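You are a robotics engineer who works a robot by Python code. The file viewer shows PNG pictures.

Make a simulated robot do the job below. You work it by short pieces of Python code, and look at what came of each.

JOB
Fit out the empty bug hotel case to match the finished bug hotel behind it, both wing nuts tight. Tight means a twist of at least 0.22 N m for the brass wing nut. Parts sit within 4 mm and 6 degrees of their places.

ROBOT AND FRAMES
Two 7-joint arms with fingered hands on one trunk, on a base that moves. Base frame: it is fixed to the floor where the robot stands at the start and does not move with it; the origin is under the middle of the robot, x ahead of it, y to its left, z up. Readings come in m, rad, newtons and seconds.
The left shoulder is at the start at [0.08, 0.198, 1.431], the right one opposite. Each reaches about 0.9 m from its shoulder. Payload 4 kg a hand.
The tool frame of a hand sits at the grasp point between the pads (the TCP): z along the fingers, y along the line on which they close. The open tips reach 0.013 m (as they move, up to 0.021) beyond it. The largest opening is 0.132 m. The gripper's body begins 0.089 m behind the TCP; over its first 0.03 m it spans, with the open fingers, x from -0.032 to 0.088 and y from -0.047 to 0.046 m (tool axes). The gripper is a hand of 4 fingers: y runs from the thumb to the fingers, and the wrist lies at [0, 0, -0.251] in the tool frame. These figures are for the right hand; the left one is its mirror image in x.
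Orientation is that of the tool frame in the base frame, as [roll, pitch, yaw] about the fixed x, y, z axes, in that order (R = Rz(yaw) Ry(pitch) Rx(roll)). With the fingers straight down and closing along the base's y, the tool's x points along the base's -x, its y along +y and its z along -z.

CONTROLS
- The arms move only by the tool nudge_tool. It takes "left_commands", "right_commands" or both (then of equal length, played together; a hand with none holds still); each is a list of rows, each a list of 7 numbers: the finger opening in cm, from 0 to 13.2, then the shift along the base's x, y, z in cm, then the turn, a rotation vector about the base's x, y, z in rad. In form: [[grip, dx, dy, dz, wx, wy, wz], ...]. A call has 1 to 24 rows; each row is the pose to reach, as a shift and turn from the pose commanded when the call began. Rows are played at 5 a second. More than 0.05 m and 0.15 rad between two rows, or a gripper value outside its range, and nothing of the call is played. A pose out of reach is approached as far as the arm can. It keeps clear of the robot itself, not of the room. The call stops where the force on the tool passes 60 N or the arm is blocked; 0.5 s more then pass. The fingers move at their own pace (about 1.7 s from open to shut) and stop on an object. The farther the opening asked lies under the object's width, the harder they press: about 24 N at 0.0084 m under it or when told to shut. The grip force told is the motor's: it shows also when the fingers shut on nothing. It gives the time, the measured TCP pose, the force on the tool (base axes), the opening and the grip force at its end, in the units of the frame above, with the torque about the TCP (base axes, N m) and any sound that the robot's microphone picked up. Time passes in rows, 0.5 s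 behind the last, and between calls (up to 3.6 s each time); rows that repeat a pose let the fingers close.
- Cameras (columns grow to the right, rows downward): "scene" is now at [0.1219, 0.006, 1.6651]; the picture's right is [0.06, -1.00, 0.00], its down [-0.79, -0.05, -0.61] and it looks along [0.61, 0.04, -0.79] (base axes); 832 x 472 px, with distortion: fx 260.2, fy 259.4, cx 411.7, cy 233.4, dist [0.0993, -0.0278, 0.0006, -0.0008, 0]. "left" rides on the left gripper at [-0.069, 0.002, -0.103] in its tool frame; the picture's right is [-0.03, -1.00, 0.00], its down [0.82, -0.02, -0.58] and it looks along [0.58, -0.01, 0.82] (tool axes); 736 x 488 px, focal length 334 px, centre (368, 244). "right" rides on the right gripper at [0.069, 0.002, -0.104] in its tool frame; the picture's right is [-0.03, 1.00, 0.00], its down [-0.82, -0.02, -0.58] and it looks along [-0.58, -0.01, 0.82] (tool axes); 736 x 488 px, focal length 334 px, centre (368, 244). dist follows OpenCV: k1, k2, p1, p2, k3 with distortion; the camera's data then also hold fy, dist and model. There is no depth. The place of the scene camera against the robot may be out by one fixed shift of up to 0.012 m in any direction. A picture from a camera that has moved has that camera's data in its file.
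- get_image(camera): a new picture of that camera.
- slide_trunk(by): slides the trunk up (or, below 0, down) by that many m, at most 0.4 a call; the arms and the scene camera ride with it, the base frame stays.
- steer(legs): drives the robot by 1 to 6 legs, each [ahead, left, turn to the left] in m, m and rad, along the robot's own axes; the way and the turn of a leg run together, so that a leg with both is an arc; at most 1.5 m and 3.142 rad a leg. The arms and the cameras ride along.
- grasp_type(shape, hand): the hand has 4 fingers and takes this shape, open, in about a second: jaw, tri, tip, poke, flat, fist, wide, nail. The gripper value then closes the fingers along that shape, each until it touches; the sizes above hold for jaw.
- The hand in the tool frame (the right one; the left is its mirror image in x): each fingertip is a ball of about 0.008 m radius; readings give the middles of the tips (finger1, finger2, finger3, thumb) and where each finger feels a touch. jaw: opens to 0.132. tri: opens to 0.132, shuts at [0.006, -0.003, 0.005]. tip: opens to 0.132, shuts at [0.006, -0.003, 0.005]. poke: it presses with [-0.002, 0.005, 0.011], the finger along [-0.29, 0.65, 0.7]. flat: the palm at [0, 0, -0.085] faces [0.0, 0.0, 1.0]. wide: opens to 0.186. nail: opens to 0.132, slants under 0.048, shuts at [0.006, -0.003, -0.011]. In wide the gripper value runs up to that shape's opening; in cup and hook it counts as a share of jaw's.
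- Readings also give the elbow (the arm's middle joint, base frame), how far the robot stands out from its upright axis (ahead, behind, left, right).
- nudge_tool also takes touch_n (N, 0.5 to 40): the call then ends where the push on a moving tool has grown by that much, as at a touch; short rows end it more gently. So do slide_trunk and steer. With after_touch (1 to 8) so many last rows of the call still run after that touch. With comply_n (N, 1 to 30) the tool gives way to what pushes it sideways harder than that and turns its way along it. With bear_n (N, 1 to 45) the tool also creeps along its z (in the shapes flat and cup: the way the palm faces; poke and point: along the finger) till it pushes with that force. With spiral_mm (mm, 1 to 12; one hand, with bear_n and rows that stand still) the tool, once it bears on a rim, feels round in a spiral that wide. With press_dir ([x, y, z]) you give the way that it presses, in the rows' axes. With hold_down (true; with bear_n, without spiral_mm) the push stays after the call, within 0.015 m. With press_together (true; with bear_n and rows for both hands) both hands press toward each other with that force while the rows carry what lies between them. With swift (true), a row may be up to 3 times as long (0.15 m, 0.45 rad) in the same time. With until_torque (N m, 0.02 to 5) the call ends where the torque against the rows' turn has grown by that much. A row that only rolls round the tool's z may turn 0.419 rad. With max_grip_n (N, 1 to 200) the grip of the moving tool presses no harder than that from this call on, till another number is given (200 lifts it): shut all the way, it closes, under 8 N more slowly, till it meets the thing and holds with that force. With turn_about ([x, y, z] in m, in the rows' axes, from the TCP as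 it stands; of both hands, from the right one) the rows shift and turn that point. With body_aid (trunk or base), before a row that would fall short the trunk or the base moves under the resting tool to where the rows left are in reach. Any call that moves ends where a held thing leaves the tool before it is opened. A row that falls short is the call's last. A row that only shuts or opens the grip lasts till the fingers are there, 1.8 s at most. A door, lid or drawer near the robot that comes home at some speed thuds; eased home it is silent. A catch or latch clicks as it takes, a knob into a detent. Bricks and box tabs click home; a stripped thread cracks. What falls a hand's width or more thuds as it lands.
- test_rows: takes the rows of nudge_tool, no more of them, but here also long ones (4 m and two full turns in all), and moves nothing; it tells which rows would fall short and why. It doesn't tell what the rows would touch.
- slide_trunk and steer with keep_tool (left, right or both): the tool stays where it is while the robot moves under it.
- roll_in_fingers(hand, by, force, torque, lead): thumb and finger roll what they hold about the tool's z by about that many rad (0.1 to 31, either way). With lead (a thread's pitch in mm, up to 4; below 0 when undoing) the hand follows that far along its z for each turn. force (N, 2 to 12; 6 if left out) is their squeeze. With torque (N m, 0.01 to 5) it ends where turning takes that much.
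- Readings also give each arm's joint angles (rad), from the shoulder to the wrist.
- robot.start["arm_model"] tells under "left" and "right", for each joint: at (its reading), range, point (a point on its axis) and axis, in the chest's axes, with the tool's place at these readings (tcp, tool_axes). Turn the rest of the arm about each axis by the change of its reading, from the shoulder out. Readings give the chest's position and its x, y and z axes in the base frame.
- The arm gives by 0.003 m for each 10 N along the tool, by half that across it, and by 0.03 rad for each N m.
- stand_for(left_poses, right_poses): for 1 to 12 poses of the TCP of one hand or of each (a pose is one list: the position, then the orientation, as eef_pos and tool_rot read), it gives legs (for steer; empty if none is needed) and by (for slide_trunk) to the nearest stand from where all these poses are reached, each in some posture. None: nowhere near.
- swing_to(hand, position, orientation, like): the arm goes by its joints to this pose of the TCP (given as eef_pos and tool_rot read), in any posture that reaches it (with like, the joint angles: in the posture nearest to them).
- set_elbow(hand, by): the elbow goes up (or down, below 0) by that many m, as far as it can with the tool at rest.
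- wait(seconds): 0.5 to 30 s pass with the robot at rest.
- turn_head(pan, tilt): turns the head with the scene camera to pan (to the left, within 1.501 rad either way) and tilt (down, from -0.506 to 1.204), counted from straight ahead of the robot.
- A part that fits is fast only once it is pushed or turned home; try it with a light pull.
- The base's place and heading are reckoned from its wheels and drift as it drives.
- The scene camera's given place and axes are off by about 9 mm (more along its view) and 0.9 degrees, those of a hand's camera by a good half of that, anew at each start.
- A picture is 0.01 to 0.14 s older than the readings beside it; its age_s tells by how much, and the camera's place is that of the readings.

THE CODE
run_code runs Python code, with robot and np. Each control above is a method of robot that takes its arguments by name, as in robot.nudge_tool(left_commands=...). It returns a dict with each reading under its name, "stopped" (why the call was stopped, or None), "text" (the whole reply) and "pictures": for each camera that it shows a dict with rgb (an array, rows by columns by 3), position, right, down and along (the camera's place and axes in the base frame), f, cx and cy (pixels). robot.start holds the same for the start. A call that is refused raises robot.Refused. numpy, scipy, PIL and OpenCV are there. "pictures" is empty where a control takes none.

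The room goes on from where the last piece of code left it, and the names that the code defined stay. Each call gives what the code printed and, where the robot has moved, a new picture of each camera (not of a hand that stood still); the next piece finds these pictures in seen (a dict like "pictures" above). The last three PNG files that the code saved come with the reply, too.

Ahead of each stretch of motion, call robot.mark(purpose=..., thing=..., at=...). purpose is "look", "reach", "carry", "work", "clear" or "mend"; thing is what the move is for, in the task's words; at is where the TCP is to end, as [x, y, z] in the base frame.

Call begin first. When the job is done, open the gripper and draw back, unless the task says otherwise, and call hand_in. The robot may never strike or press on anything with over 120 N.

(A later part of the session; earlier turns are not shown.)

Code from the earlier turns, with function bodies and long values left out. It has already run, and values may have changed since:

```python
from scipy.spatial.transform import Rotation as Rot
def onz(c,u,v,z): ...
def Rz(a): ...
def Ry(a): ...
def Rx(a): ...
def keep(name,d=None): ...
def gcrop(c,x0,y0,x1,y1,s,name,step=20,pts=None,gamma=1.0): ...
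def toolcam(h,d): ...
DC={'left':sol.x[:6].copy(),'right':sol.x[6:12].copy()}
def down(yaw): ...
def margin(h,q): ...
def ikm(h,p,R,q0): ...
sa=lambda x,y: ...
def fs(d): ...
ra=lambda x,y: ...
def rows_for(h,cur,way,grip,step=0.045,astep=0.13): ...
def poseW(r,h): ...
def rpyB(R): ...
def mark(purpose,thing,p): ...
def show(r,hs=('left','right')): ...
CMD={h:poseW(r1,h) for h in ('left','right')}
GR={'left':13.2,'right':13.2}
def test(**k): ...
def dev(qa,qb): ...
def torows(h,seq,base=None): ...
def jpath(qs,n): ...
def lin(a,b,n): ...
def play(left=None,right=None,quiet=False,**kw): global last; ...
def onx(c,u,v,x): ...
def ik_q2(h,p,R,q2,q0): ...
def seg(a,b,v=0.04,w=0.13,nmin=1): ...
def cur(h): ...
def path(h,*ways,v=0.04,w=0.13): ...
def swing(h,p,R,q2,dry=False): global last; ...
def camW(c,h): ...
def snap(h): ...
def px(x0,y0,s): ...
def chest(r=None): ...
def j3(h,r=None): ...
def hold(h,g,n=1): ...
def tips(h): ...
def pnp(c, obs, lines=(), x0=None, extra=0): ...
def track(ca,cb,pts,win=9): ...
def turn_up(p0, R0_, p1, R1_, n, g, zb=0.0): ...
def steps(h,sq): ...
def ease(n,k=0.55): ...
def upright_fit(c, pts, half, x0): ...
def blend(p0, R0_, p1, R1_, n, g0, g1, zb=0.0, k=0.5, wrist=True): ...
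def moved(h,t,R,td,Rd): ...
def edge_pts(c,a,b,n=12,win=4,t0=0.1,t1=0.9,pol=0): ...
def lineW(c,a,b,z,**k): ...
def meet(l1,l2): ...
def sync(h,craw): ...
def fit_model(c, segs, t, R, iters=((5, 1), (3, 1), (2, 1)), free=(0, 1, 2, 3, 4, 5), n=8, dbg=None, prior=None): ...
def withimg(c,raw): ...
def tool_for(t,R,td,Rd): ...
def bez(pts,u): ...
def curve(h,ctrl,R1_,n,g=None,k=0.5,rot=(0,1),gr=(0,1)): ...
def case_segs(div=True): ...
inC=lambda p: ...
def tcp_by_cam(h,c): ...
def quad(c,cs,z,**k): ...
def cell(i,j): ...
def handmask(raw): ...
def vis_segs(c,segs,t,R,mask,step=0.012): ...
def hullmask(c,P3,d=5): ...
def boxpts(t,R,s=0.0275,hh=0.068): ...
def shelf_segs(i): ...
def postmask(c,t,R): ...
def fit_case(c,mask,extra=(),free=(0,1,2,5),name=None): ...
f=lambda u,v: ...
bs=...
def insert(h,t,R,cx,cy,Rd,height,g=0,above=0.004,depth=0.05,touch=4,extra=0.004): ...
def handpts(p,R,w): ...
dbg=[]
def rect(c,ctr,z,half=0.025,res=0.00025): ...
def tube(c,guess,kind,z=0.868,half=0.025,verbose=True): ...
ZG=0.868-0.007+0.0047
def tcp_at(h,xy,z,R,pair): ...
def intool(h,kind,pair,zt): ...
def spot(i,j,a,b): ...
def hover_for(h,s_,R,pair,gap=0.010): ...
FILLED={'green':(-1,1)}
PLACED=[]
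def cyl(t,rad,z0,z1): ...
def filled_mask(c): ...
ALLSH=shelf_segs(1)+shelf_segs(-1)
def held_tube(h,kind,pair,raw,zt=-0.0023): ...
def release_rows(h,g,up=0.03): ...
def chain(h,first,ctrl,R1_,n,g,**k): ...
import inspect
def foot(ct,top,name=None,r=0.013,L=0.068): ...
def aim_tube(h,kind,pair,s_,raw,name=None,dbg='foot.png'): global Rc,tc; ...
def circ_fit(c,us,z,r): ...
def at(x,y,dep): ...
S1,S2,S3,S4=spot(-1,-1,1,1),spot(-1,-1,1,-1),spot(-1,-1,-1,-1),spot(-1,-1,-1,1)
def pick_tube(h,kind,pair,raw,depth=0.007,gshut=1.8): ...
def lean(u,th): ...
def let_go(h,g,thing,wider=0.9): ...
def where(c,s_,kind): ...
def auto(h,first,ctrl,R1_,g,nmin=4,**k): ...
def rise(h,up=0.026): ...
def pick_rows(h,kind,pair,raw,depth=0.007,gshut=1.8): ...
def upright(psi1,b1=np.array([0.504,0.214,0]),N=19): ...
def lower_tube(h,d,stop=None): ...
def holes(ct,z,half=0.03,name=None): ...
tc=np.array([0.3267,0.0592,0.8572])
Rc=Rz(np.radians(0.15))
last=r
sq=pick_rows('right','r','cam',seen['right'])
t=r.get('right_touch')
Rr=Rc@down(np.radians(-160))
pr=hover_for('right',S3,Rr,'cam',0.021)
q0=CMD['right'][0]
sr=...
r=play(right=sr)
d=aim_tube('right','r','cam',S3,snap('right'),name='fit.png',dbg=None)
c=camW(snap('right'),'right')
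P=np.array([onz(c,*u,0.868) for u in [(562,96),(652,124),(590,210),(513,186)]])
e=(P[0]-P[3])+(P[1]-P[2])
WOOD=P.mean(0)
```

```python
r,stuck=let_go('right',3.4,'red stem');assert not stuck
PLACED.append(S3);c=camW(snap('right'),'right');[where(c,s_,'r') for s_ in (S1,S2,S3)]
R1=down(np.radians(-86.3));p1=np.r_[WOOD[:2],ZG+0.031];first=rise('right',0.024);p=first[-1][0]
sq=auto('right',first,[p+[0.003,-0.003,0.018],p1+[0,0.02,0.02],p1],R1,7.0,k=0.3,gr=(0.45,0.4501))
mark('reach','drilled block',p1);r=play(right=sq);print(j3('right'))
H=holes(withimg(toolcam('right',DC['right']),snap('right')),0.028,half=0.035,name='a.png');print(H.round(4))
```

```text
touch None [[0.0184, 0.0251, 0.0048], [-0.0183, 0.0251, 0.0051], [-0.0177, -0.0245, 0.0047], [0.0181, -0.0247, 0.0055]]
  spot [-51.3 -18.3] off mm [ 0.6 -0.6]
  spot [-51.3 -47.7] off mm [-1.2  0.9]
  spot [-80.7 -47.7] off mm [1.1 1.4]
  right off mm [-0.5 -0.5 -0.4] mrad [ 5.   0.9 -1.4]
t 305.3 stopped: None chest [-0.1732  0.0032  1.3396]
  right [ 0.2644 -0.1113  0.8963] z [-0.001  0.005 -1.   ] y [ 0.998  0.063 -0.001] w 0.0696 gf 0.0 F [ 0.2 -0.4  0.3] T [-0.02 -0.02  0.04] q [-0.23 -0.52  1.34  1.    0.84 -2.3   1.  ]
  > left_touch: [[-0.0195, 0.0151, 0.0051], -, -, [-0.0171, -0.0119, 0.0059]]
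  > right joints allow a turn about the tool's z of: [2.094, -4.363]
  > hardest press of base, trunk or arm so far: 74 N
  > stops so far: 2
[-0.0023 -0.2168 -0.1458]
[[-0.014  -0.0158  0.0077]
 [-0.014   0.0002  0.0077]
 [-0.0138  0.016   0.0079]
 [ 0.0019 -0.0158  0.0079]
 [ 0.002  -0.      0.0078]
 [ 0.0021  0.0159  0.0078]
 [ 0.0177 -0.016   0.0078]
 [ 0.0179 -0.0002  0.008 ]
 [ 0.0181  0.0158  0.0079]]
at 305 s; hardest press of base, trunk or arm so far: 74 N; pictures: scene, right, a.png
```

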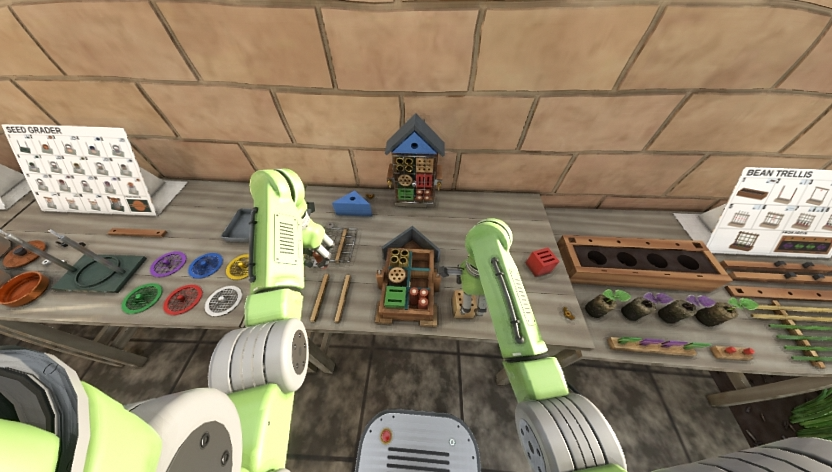

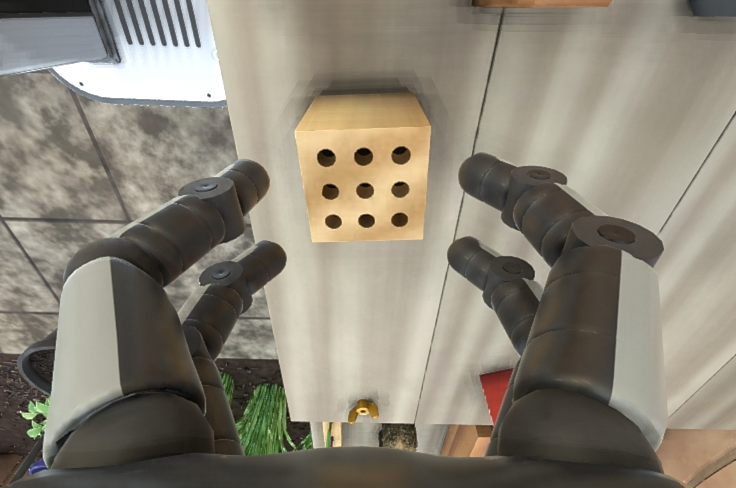

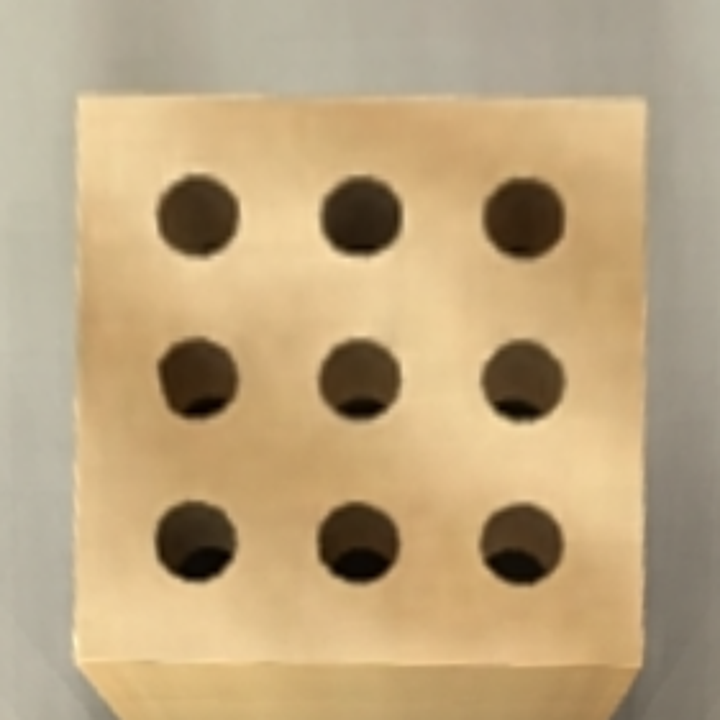

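```python
q0,R=CMD['right'];pq=q0+R@[0.002,0.0,0]-[0,0,0.0298];R=R@Rz(np.radians(-0.4))
sr=[(pq+[0,0,0.019],R,7.0),(pq+[0,0,0.008],R,7.0),(pq,R,7.0)]+[(pq,R,4.5)]*2
mark('reach','drilled block',pq);r=play(right=sr,max_grip_n=15);t=r.get('right_touch');assert t and sum(x is not None for x in t)==4
Rr=Rc@down(np.radians(-90));pr=cell(1,-1)+[0,0,0.024+0.066];q0=CMD['right'][0]
sr=auto('right',[],[q0+[0.01,0,0.05],q0+[0.10,-0.01,0.11],[0.40,-0.09,0.965],pr+[0,-0.02,0.008],pr],Rr,4.5,nmin=12)
for s_ in sr: print((s_[0]-[0,0,0.066]).round(3),end=' ')
test(right=sr)
```

```text
right off mm [ 1.1 -1.4 -0.4] mrad [ 1.2 -2.5 -1.4]
t 307.2 stopped: None chest [-0.1731  0.0033  1.3396]
  right [ 0.2658 -0.1102  0.8665] z [ 0.003  0.001 -1.   ] y [0.998 0.07  0.003] w 0.0517 gf 14.5 F [-0.1  1.3  0.7] T [0.02 0.03 0.01] q [-0.24 -0.49  1.25  1.    0.78 -2.19  0.93]
  > left_mean force: [-0.24, 0.19, -0.2]
  > left_touch: [[-0.0186, 0.0151, 0.0046], -, -, [-0.0182, -0.0118, 0.0059]]
  > right_mean force: [-0.25, 0.22, -0.05]
  > right_touch: [[0.0185, 0.028, 0.0049], [-0.0177, 0.0282, 0.0051], [-0.0174, -0.0283, 0.0051], [0.0181, -0.0281, 0.0044]]
  > right joints allow a turn about the tool's z of: [2.094, -4.189]
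  > hardest press of base, trunk or arm so far: 74 N
  > stops so far: 2
[ 0.269 -0.109  0.814] [ 0.279 -0.109  0.829] [ 0.294 -0.109  0.847] [ 0.316 -0.107  0.865] [ 0.341 -0.1    0.88 ] [ 0.364 -0.084  0.89 ] [ 0.38  -0.062  0.894] [ 0.389 -0.036  0.893] [ 0.392 -0.013  0.89 ] [0.393 0.005 0.887] [0.392 0.016 0.885] [0.392 0.023 0.883] every row is in reach
right fingertips at the last pose, as now bent (base frame): [[0.789, 0.225, 0.943], [0.799, 0.191, 0.943], [0.736, 0.172, 0.943], [0.726, 0.207, 0.943]]
--
at 307 s; hardest press of base, trunk or arm so far: 74 N; pictures: scene, right
```

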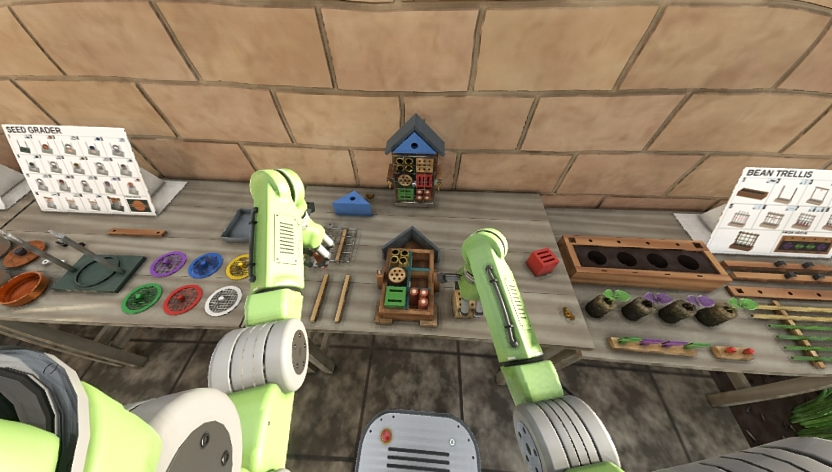

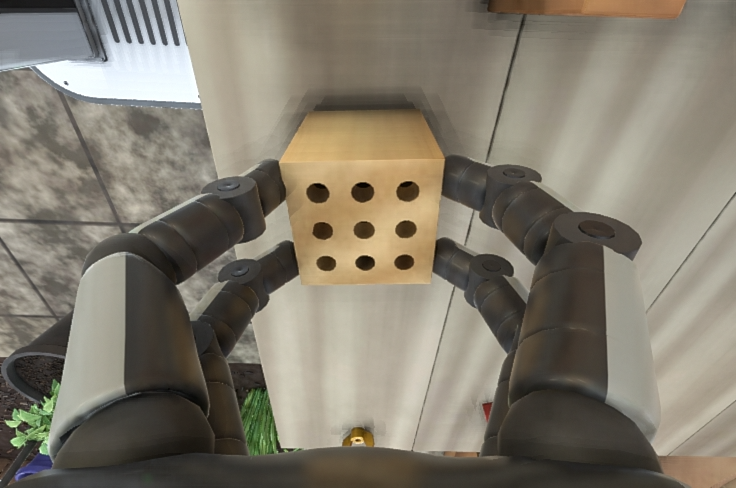

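```python
mark('carry','drilled block',pr-[0,0,0.074]);r=play(right=sr)
raw=snap('right');ct=withimg(toolcam('right',DC['right']),raw);c=camW(raw,'right');pt,Rt=tcp_by_cam('right',c)
print(type(bs),len(bs),bs[:2]);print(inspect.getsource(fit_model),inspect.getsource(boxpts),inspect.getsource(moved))
```

```text
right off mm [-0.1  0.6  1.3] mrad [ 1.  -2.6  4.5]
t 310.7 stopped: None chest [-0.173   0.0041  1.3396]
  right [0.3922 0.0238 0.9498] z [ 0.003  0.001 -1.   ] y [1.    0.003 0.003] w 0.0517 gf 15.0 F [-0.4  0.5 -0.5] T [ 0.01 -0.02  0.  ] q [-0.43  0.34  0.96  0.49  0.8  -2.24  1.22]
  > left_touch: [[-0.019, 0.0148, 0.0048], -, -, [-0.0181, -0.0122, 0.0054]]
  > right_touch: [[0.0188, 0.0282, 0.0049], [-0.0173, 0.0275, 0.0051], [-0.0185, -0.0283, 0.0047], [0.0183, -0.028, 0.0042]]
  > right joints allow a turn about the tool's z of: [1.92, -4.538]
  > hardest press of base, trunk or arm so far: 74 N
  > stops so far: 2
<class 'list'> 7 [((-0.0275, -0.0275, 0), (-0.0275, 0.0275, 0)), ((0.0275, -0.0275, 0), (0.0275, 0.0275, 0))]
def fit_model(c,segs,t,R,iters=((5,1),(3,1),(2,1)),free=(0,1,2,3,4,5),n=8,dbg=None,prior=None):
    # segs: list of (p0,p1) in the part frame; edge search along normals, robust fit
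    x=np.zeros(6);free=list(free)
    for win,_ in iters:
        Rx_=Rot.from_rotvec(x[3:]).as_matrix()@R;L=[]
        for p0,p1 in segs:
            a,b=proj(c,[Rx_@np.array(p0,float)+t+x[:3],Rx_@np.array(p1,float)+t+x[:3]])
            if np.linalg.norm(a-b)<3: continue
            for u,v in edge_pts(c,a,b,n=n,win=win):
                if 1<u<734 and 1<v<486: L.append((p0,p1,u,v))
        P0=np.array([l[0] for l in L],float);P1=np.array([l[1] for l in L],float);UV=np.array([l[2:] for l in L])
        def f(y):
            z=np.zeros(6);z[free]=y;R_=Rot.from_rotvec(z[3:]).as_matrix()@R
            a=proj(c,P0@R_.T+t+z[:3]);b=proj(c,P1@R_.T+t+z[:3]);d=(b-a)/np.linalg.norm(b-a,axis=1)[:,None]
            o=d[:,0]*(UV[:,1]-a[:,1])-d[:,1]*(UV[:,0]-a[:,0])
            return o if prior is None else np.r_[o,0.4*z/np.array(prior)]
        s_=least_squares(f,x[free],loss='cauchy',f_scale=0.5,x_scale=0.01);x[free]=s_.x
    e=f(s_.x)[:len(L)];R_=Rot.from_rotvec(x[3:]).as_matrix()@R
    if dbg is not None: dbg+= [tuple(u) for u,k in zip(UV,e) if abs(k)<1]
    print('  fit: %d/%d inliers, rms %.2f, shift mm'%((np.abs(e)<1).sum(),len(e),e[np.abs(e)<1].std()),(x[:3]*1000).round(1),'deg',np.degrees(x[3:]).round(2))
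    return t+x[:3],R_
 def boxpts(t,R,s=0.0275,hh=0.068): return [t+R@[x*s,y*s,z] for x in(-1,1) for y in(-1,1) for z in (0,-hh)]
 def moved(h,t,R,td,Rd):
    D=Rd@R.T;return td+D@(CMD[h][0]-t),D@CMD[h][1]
at 311 s; hardest press of base, trunk or arm so far: 74 N; pictures: scene, right
```

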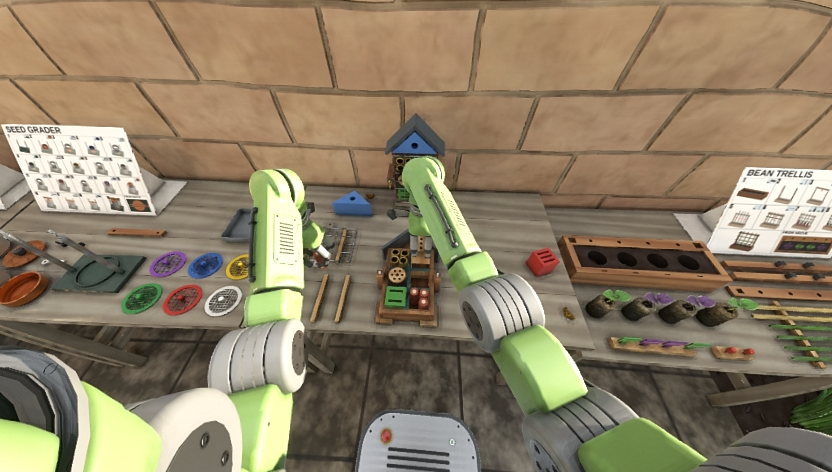

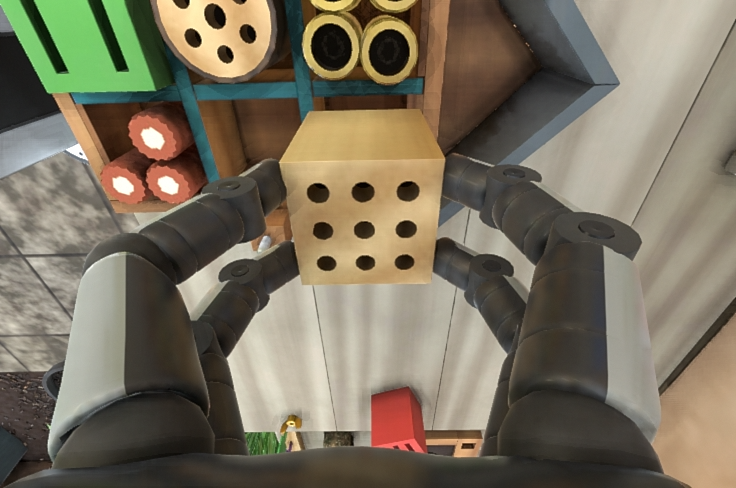

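```python
keep('wood_hover');print(bs)
def aim_block(h,raw,ij,z=-0.002):
    global tc,Rc
    ct=withimg(toolcam(h,DC[h]),raw);c=camW(raw,h);pt,Rt=tcp_by_cam(h,c);dbg=[]
    t,R=fit_model(ct,bs,np.array([0,0,z]),Rx(np.pi) if h=='left' else Ry(np.pi),dbg=dbg);print('  in hand',t*1000)
    tw,Rw=pt+Rt@t,Rt@R;bw=tw-0.068*Rw[:,2]
    tc,Rc=fit_case(c,handmask(c)|hullmask(c,boxpts(tw,Rw),4)|filled_mask(c),ALLSH,name='fit.png')
    gcrop(c,240,70,500,310,4,'a.png',pts=dbg)
    yw=(np.degrees(np.arctan2(*(Rc.T@Rw)[1::-1,0]))+45)%90-45
    d=cell(*ij)-bw;print('  foot to go',(d*1000).round(1),'top',((cell(*ij)-tw)[:2]*1000).round(1),'yaw off',yw.round(2));return d,tw,bw,yw
d,tw,bw,yw=aim_block('right',raw,(1,-1))
```

```text
[((-0.0275, -0.0275, 0), (-0.0275, 0.0275, 0)), ((0.0275, -0.0275, 0), (0.0275, 0.0275, 0)), ((-0.008, -0.0275, 0), (0.008, -0.0275, 0)), ((-0.008, 0.0275, 0), (0.008, 0.0275, 0)), ((-0.0275, -0.0275, -0.068), (-0.0275, 0.0275, -0.068)), ((-0.0275, -0.0275, -0.068), (-0.0275, -0.0275, -0.012)), ((-0.0275, 0.0275, -0.068), (-0.0275, 0.0275, -0.012))]
  fit: 53/56 inliers, rms 0.27, shift mm [ 1.   0.1 -1.2] deg [ 0.25 -0.16  0.58]
  in hand [ 0.9594  0.0678 -3.2443]
  fit: 63/66 inliers, rms 0.27, shift mm [-0.2  0.6  0.8] deg [0.   0.   0.28]
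  case [0.3261 0.0569 0.8594] 0.21
  foot to go [ -0.   -0.1 -26.3] top [-0.3 -0.2] yaw off -0.58
at 311 s; hardest press of base, trunk or arm so far: 74 N; pictures: fit.png, a.png
```

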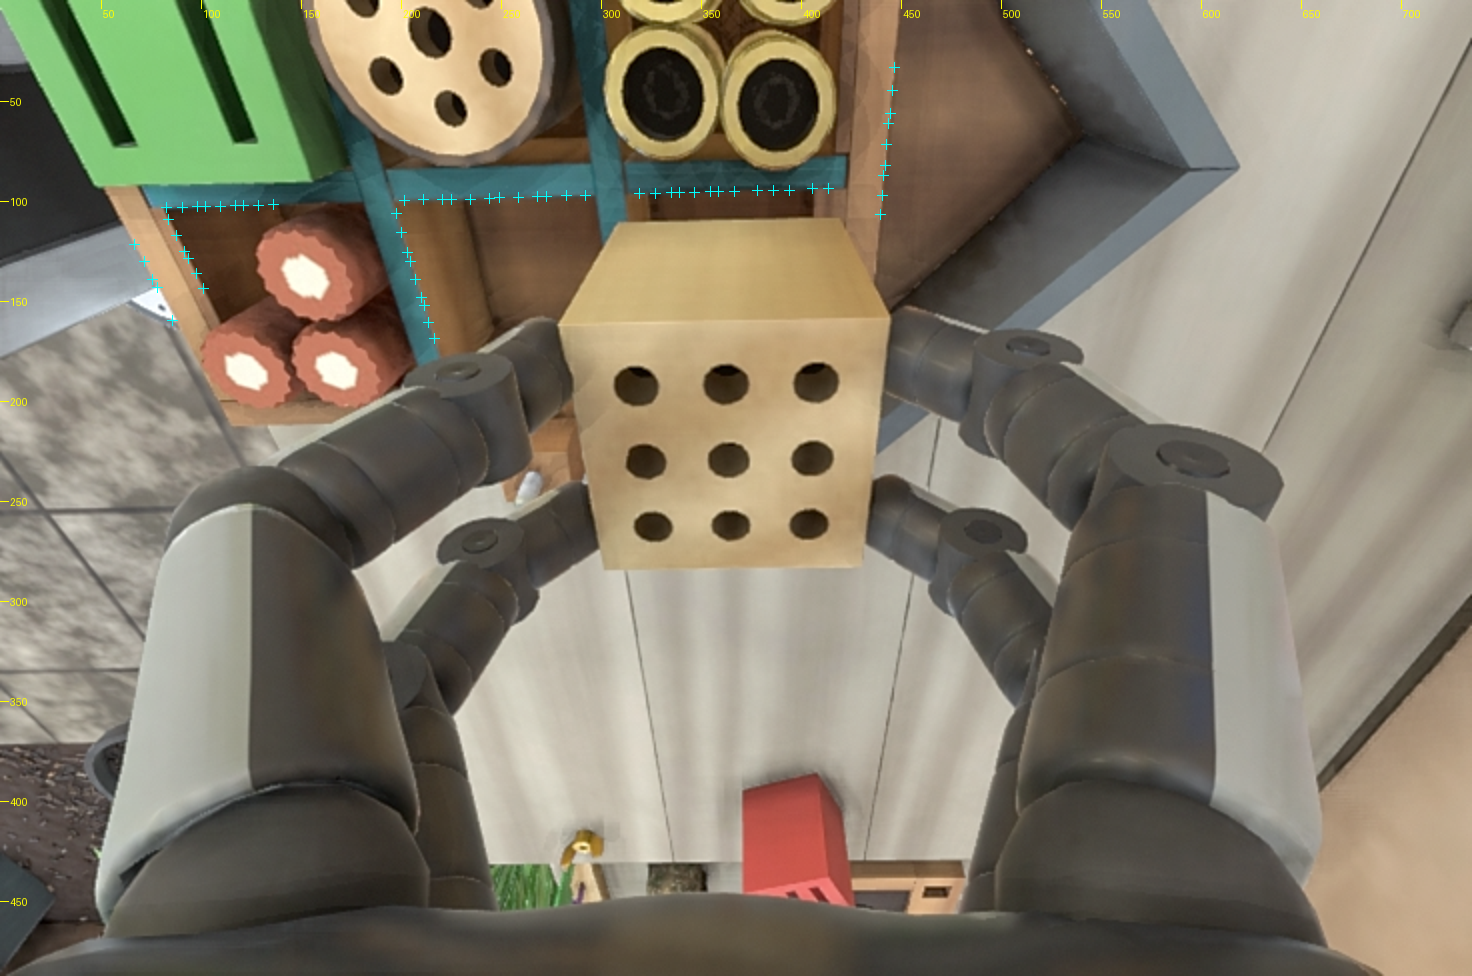

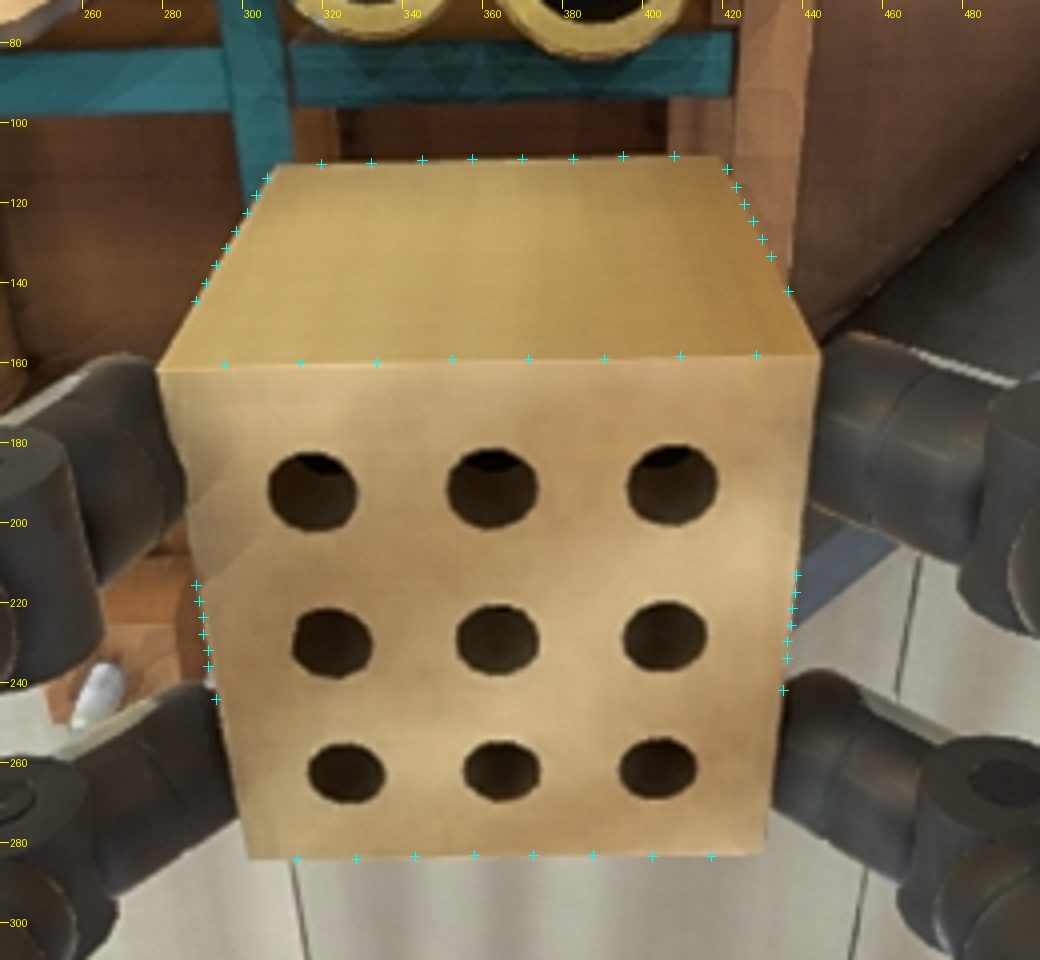

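```python
def lower_block(h,d,yw,stop=None):
    p0,R=CMD[h];R=Rz(-np.radians(yw))@R;g=GR[h];p=p0+d+[0,0,0.003];sq=[(np.r_[p[:2],p0[2]-0.003],R,g)]
    sq+=lin(sq[-1],(p,R,g),max(1,int((p0[2]-p[2])/0.009)))
    if stop is None: sq+=lin(sq[-1],(p-[0,0,0.047],R,g),5);sq+=lin(sq[-1],(p-[0,0,0.0575],R,g),3)
    else: sq+=lin(sq[-1],(p-[0,0,0.053-stop],R,g),5)
    r=play(**{h:sq},touch_n=4);CMD[h]=(CMD[h][0],R);print('  under the rim by %.1f mm'%(1000*(p[2]-0.003-poseW(r,h)[0][2])))
lower_block('right',d,yw)
```

```text
right off mm [-0.3 -1.4  5.6] mrad [-0.   2.6 -6.6]
t 314.8 stopped: stopped in row 11 (right hand): the force on the tool changed by as much as was asked; the commanded pose now lies on the row's line, as far along as the tool got chest [-0.1731  0.0042  1.3395]
  right [0.3919 0.0218 0.8734] z [-0.003 -0.    -1.   ] y [ 1.     0.002 -0.003] w 0.0516 gf 15.5 F [-0.9  1.2  0.8] T [ 0.03 -0.03 -0.01] q [-0.43  0.36  0.76  0.51  0.66 -2.    1.08]
  > left_touch: [[-0.0194, 0.0153, 0.0052], -, -, [-0.0182, -0.0123, 0.0062]]
  > right_touch: [[0.0193, 0.0284, 0.0048], [-0.0174, 0.0271, 0.005], [-0.0172, -0.0282, 0.004], [0.018, -0.0282, 0.0052]]
  > right joints allow a turn about the tool's z of: [1.92, -4.189]
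  > hardest press of base, trunk or arm so far: 74 N
  > stops so far: 2
  > stopped in row 11 (right hand): the force on the tool changed by as much as was asked; the commanded pose now lies on the row's line, as far along as the tool got
  under the rim by 48.9 mm
at 315 s; hardest press of base, trunk or arm so far: 74 N; pictures: scene, right
```

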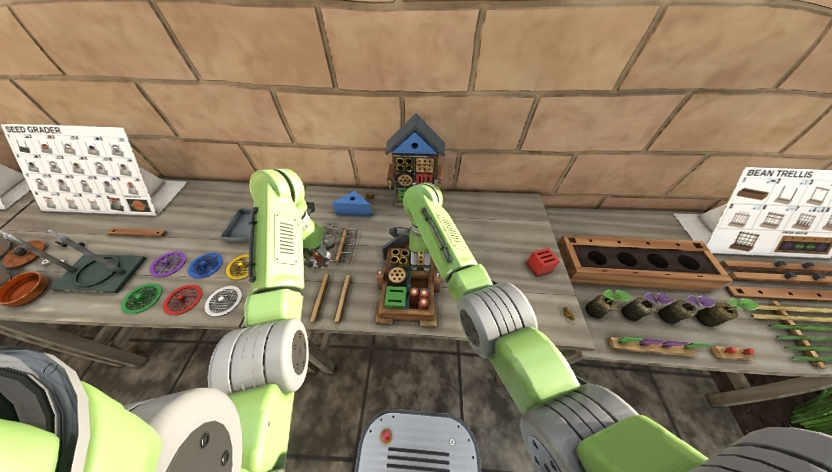

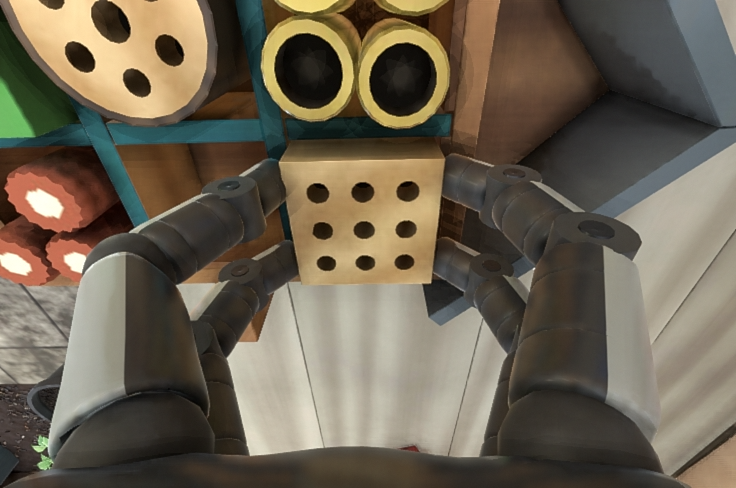

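```python
r,stuck=let_go('right',6.5,'drilled block');assert not stuck
FILLED['wood']=(1,-1)
R1=down(np.radians(-157));p1=np.array([0.423,-0.364,ZG+0.031]);first=rise('right',0.026);p=first[-1][0]
sr=auto('right',first,[p+[0,0,0.025],p+[0.01,-0.13,0.025],p1+[0,0.09,0.025],p1],R1,7.4,k=0.3,gr=(0.4,0.4001))
Rl=Rc@down(0.0);pl=hover_for('left',S4,Rl,'cam',0.022);q0=CMD['left'][0]
sl=auto('left',[],[q0+[-0.03,-0.09,0.003],pl+[0.01,0.06,0.015],pl],Rl,1.8,nmin=11);sl=hold('left',1.8,len(sr)-len(sl))+sl
for a,b in zip(sl,sr): print((a[0]+a[1]@[-0.018,0,0.066]).round(3),b[0].round(3))
test(left=sl,right=sr)
```

```text
touch None [[0.0181, 0.0394, 0.0058], [-0.0181, 0.0393, 0.0047], [-0.0184, -0.0403, 0.0054], [0.0181, -0.0392, 0.0053]]
[0.34  0.31  0.889] [0.392 0.022 0.881]
[0.34  0.31  0.889] [0.392 0.022 0.899]
[0.34  0.31  0.889] [0.392 0.02  0.904]
[0.34  0.31  0.889] [0.393 0.014 0.908]
[0.34  0.31  0.889] [0.394 0.002 0.912]
[0.334 0.294 0.89 ] [ 0.395 -0.018  0.916]
[0.328 0.275 0.89 ] [ 0.398 -0.045  0.919]
[0.318 0.25  0.891] [ 0.401 -0.082  0.92 ]
[0.306 0.218 0.892] [ 0.405 -0.125  0.92 ]
[0.292 0.182 0.892] [ 0.41  -0.171  0.919]
[0.278 0.144 0.892] [ 0.414 -0.217  0.917]
[0.266 0.111 0.89 ] [ 0.417 -0.258  0.914]
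[0.257 0.083 0.888] [ 0.42  -0.293  0.91 ]
[0.251 0.063 0.886] [ 0.422 -0.321  0.906]
[0.248 0.049 0.883] [ 0.423 -0.345  0.901]
[0.246 0.038 0.881] [ 0.423 -0.364  0.897]
every row is in reach
left fingertips at the last pose, as now bent (base frame): [[0.611, 0.192, 0.942], [0.579, 0.174, 0.943], [0.587, 0.147, 0.943], [0.622, 0.154, 0.941]]
right fingertips at the last pose, as now bent (base frame): [[0.941, -0.182, 0.892], [0.914, -0.205, 0.892], [0.863, -0.143, 0.892], [0.891, -0.12, 0.892]]
--
at 316 s; hardest press of base, trunk or arm so far: 74 N; pictures: scene, right
```

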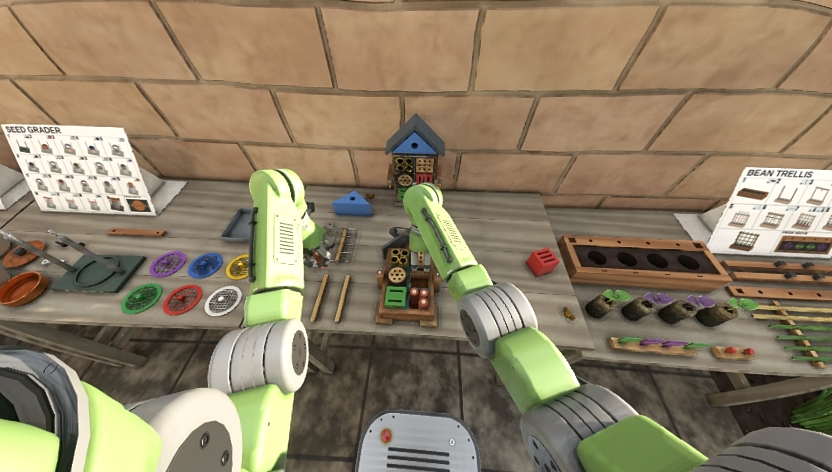

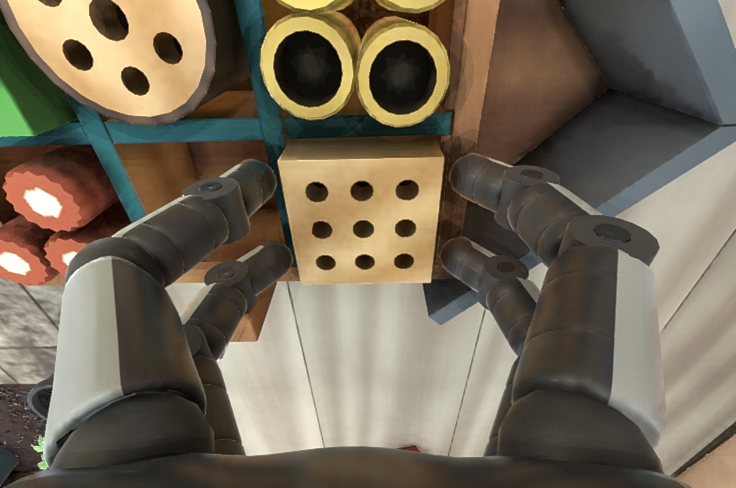

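```python
mark('carry','red stem',pl-[0,0,0.058]);r=play(left=sl,right=sr);print(j3('left'))
d=aim_tube('left','r','cam',S4,snap('left'),name='fit.png',dbg=None);c=camW(snap('left'),'left')
for s_ in (S1,S2,S3):
    try: where(c,s_,'r')
    except Exception as ex: print(ex)
```

```text
left off mm [1.2 0.4 1.6] mrad [ 0.6  5.  -2. ]
  right off mm [ 1.9  0.4 -0.4] mrad [ 0.5 -5.2 -2.4]
t 320.3 stopped: None chest [-0.1735 -0.0009  1.338 ]
  left [0.2287 0.0386 0.9487] z [-0.005  0.001 -1.   ] y [-0.002  1.     0.001] w 0.0187 gf 2.5 F [0.  1.1 0.1] T [ 0.03 -0.01  0.  ] q [-0.46 -0.59  1.51  1.02  2.15  2.51 -2.1 ]
  right [ 0.4249 -0.3636  0.8963] z [ 0.005  0.    -1.   ] y [ 0.388 -0.921  0.002] w 0.0725 gf 0.1 F [ 0.   0.7 -1.1] T [-0.02 -0.03  0.01] q [ 0.31  0.4   0.84  0.41  0.67 -2.01  1.52]
  > left_touch: [[-0.0193, 0.0148, 0.0049], -, -, [-0.0181, -0.0118, 0.0062]]
  > left joints allow a turn about the tool's z of: [0.873, -5.411]
  > right joints allow a turn about the tool's z of: [1.571, -4.712]
  > hardest press of base, trunk or arm so far: 74 N
  > stops so far: 2
[-0.0055  0.2385 -0.1392]
  tube [-0.0171  0.0014 -0.0023] blob d 0.0109
  foot lean mm [-0.3  0.1] inliers 18
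  fit: 44/45 inliers, rms 0.31, shift mm [ 0.  -0.8 -3.9] deg [ 0.    0.   -0.29]
  case [0.3262 0.056  0.8554] -0.08
  to go (mm) [ -1.6  -1.1 -26.7]  top to go [-1.6 -1. ]
  spot [-51.3 -18.3] off mm [ 0.9 -1.3]
  spot [-51.3 -47.7] off mm [-1.1 -0.1]
  spot [-80.7 -47.7] off mm [0.9 0.4]
at 320 s; hardest press of base, trunk or arm so far: 74 N; pictures: scene, right, left, fit.png
```

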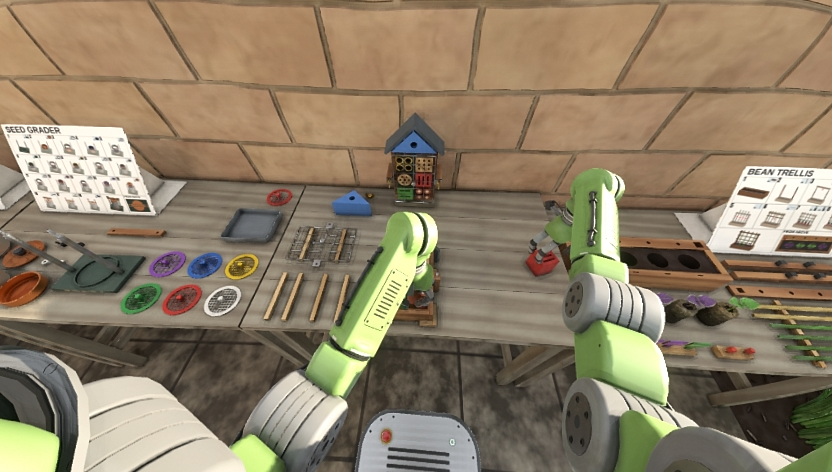

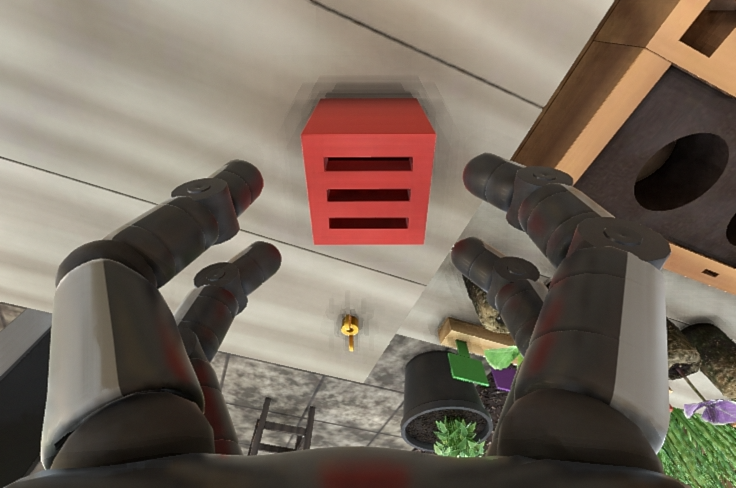

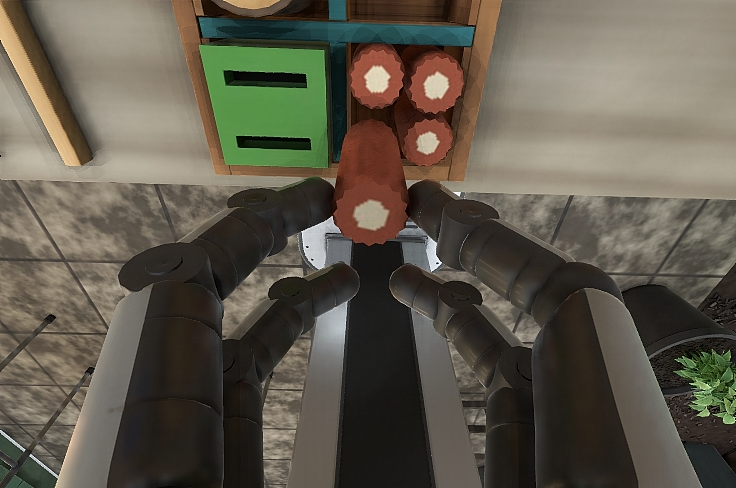

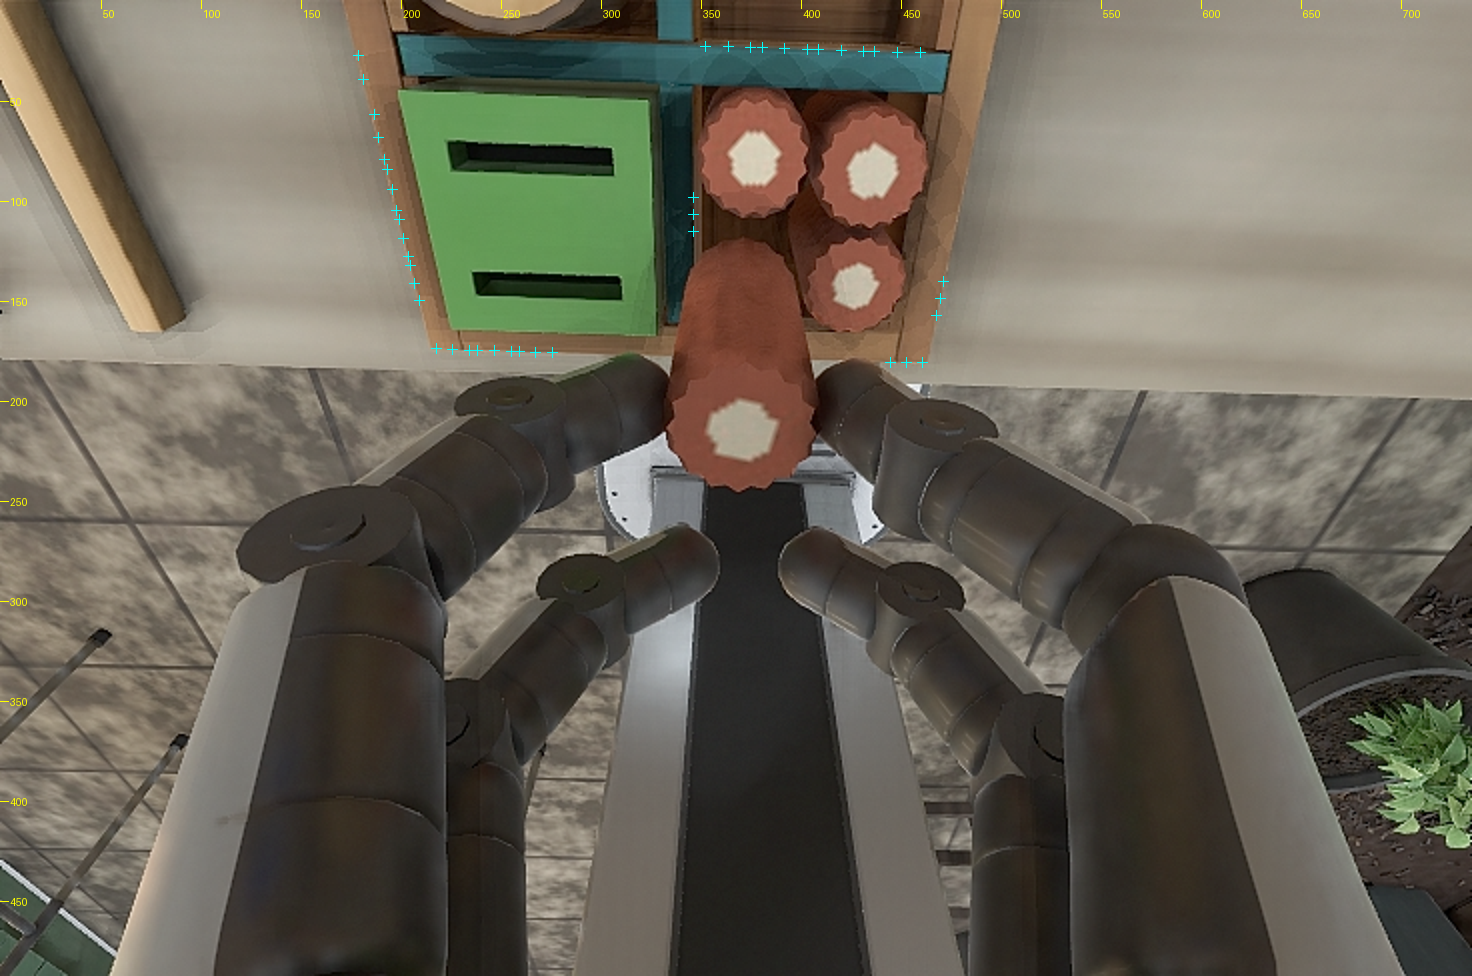

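```python
keep('S4_hover');d[:2]=[-0.0009,-0.0017];lower_tube('left',d,stop=0.0155)
assert not last['stopped']
r,stuck=let_go('left',3.4,'red stem');assert not stuck
PLACED.append(S4);c=camW(snap('left'),'left');[where(c,s_,'r') for s_ in (S1,S2,S3,S4)]
ct=withimg(toolcam('right',DC['right']),snap('right'));dbg=[]
tb,Rb=fit_model(ct,bs,np.array([0.0,0.002,0.028]),Ry(np.pi),dbg=dbg,free=(0,1,2,5),iters=((8,1),(5,1),(3,1),(2,1)));print(tb,np.degrees(Rot.from_matrix(Rb@Ry(np.pi).T).as_rotvec()))
gcrop(ct,260,70,480,270,4,'a.png',pts=dbg)
```

```text
left off mm [0.6 0.3 5. ] mrad [ 0.6 -2.  -3. ]
t 323.5 stopped: stopped in row 8 (left hand): the force on the tool changed by as much as was asked; the commanded pose now lies on the row's line, as far along as the tool got chest [-0.1734 -0.0008  1.338 ]
  left [0.2272 0.0368 0.8909] z [ 0.002  0.001 -1.   ] y [-0.001  1.     0.001] w 0.0187 gf 2.8 F [-0.4 -0.2  1.1] T [-0.   -0.05  0.  ] q [-0.47 -0.55  1.29  1.09  2.28  2.32 -1.96]
  > left_touch: [[-0.0193, 0.0156, 0.0057], -, -, [-0.0171, -0.0132, 0.0083]]
  > left joints allow a turn about the tool's z of: [1.222, -5.411]
  > hardest press of base, trunk or arm so far: 74 N
  > stops so far: 2
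  > stopped in row 8 (left hand): the force on the tool changed by as much as was asked; the commanded pose now lies on the row's line, as far along as the tool got
  under the rim by 29.5 mm
Traceback (most recent call last):
  File "code170", line 2, in <module>
    assert not last['stopped']
           ^^^^^^^^^^^^^^^^^^^
AssertionError
at 324 s; hardest press of base, trunk or arm so far: 74 N; pictures: scene, left
```

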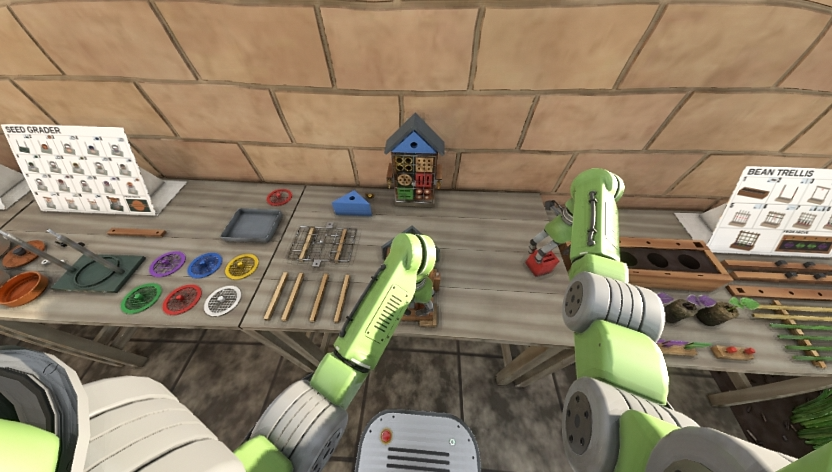

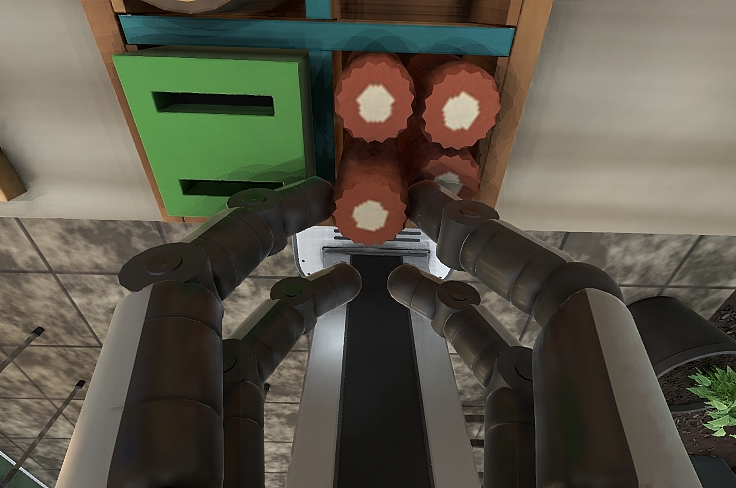

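```python
p0,R=CMD['left'];mark('clear','red stem',p0+[0,0,0.03]);r=play(left=[(p0+[0,0,0.002],R,1.8),(p0+[0,0,0.002],R,3.4)],quiet=True);print(r.get('left_touch'))
PLACED.append(S4);c=camW(snap('left'),'left');[where(c,s_,'r') for s_ in (S1,S2,S3,S4)]
ct=withimg(toolcam('right',DC['right']),snap('right'));dbg=[]
tb,Rb=fit_model(ct,bs,np.array([0.0,0.002,0.028]),Ry(np.pi),dbg=dbg,free=(0,1,2,5),iters=((8,1),(5,1),(3,1),(2,1)));print(tb,np.degrees(Rot.from_matrix(Rb@Ry(np.pi).T).as_rotvec()))
gcrop(ct,260,70,480,270,4,'a.png',pts=dbg)
```

```text
None
  spot [-51.3 -18.3] off mm [-0.2 -1.1]
  spot [-51.3 -47.7] off mm [-2.1 -0.2]
  spot [-80.7 -47.7] off mm [3.7 0.8]
  spot [-80.7 -18.3] off mm [0.  0.5]
  fit: 56/56 inliers, rms 0.27, shift mm [-0.2 -0.3 -0.6] deg [0.   0.   0.95]
[-0.0002  0.0017  0.0274] [0.     0.     0.9481]
at 325 s; hardest press of base, trunk or arm so far: 74 N; pictures: scene, left, a.png
```

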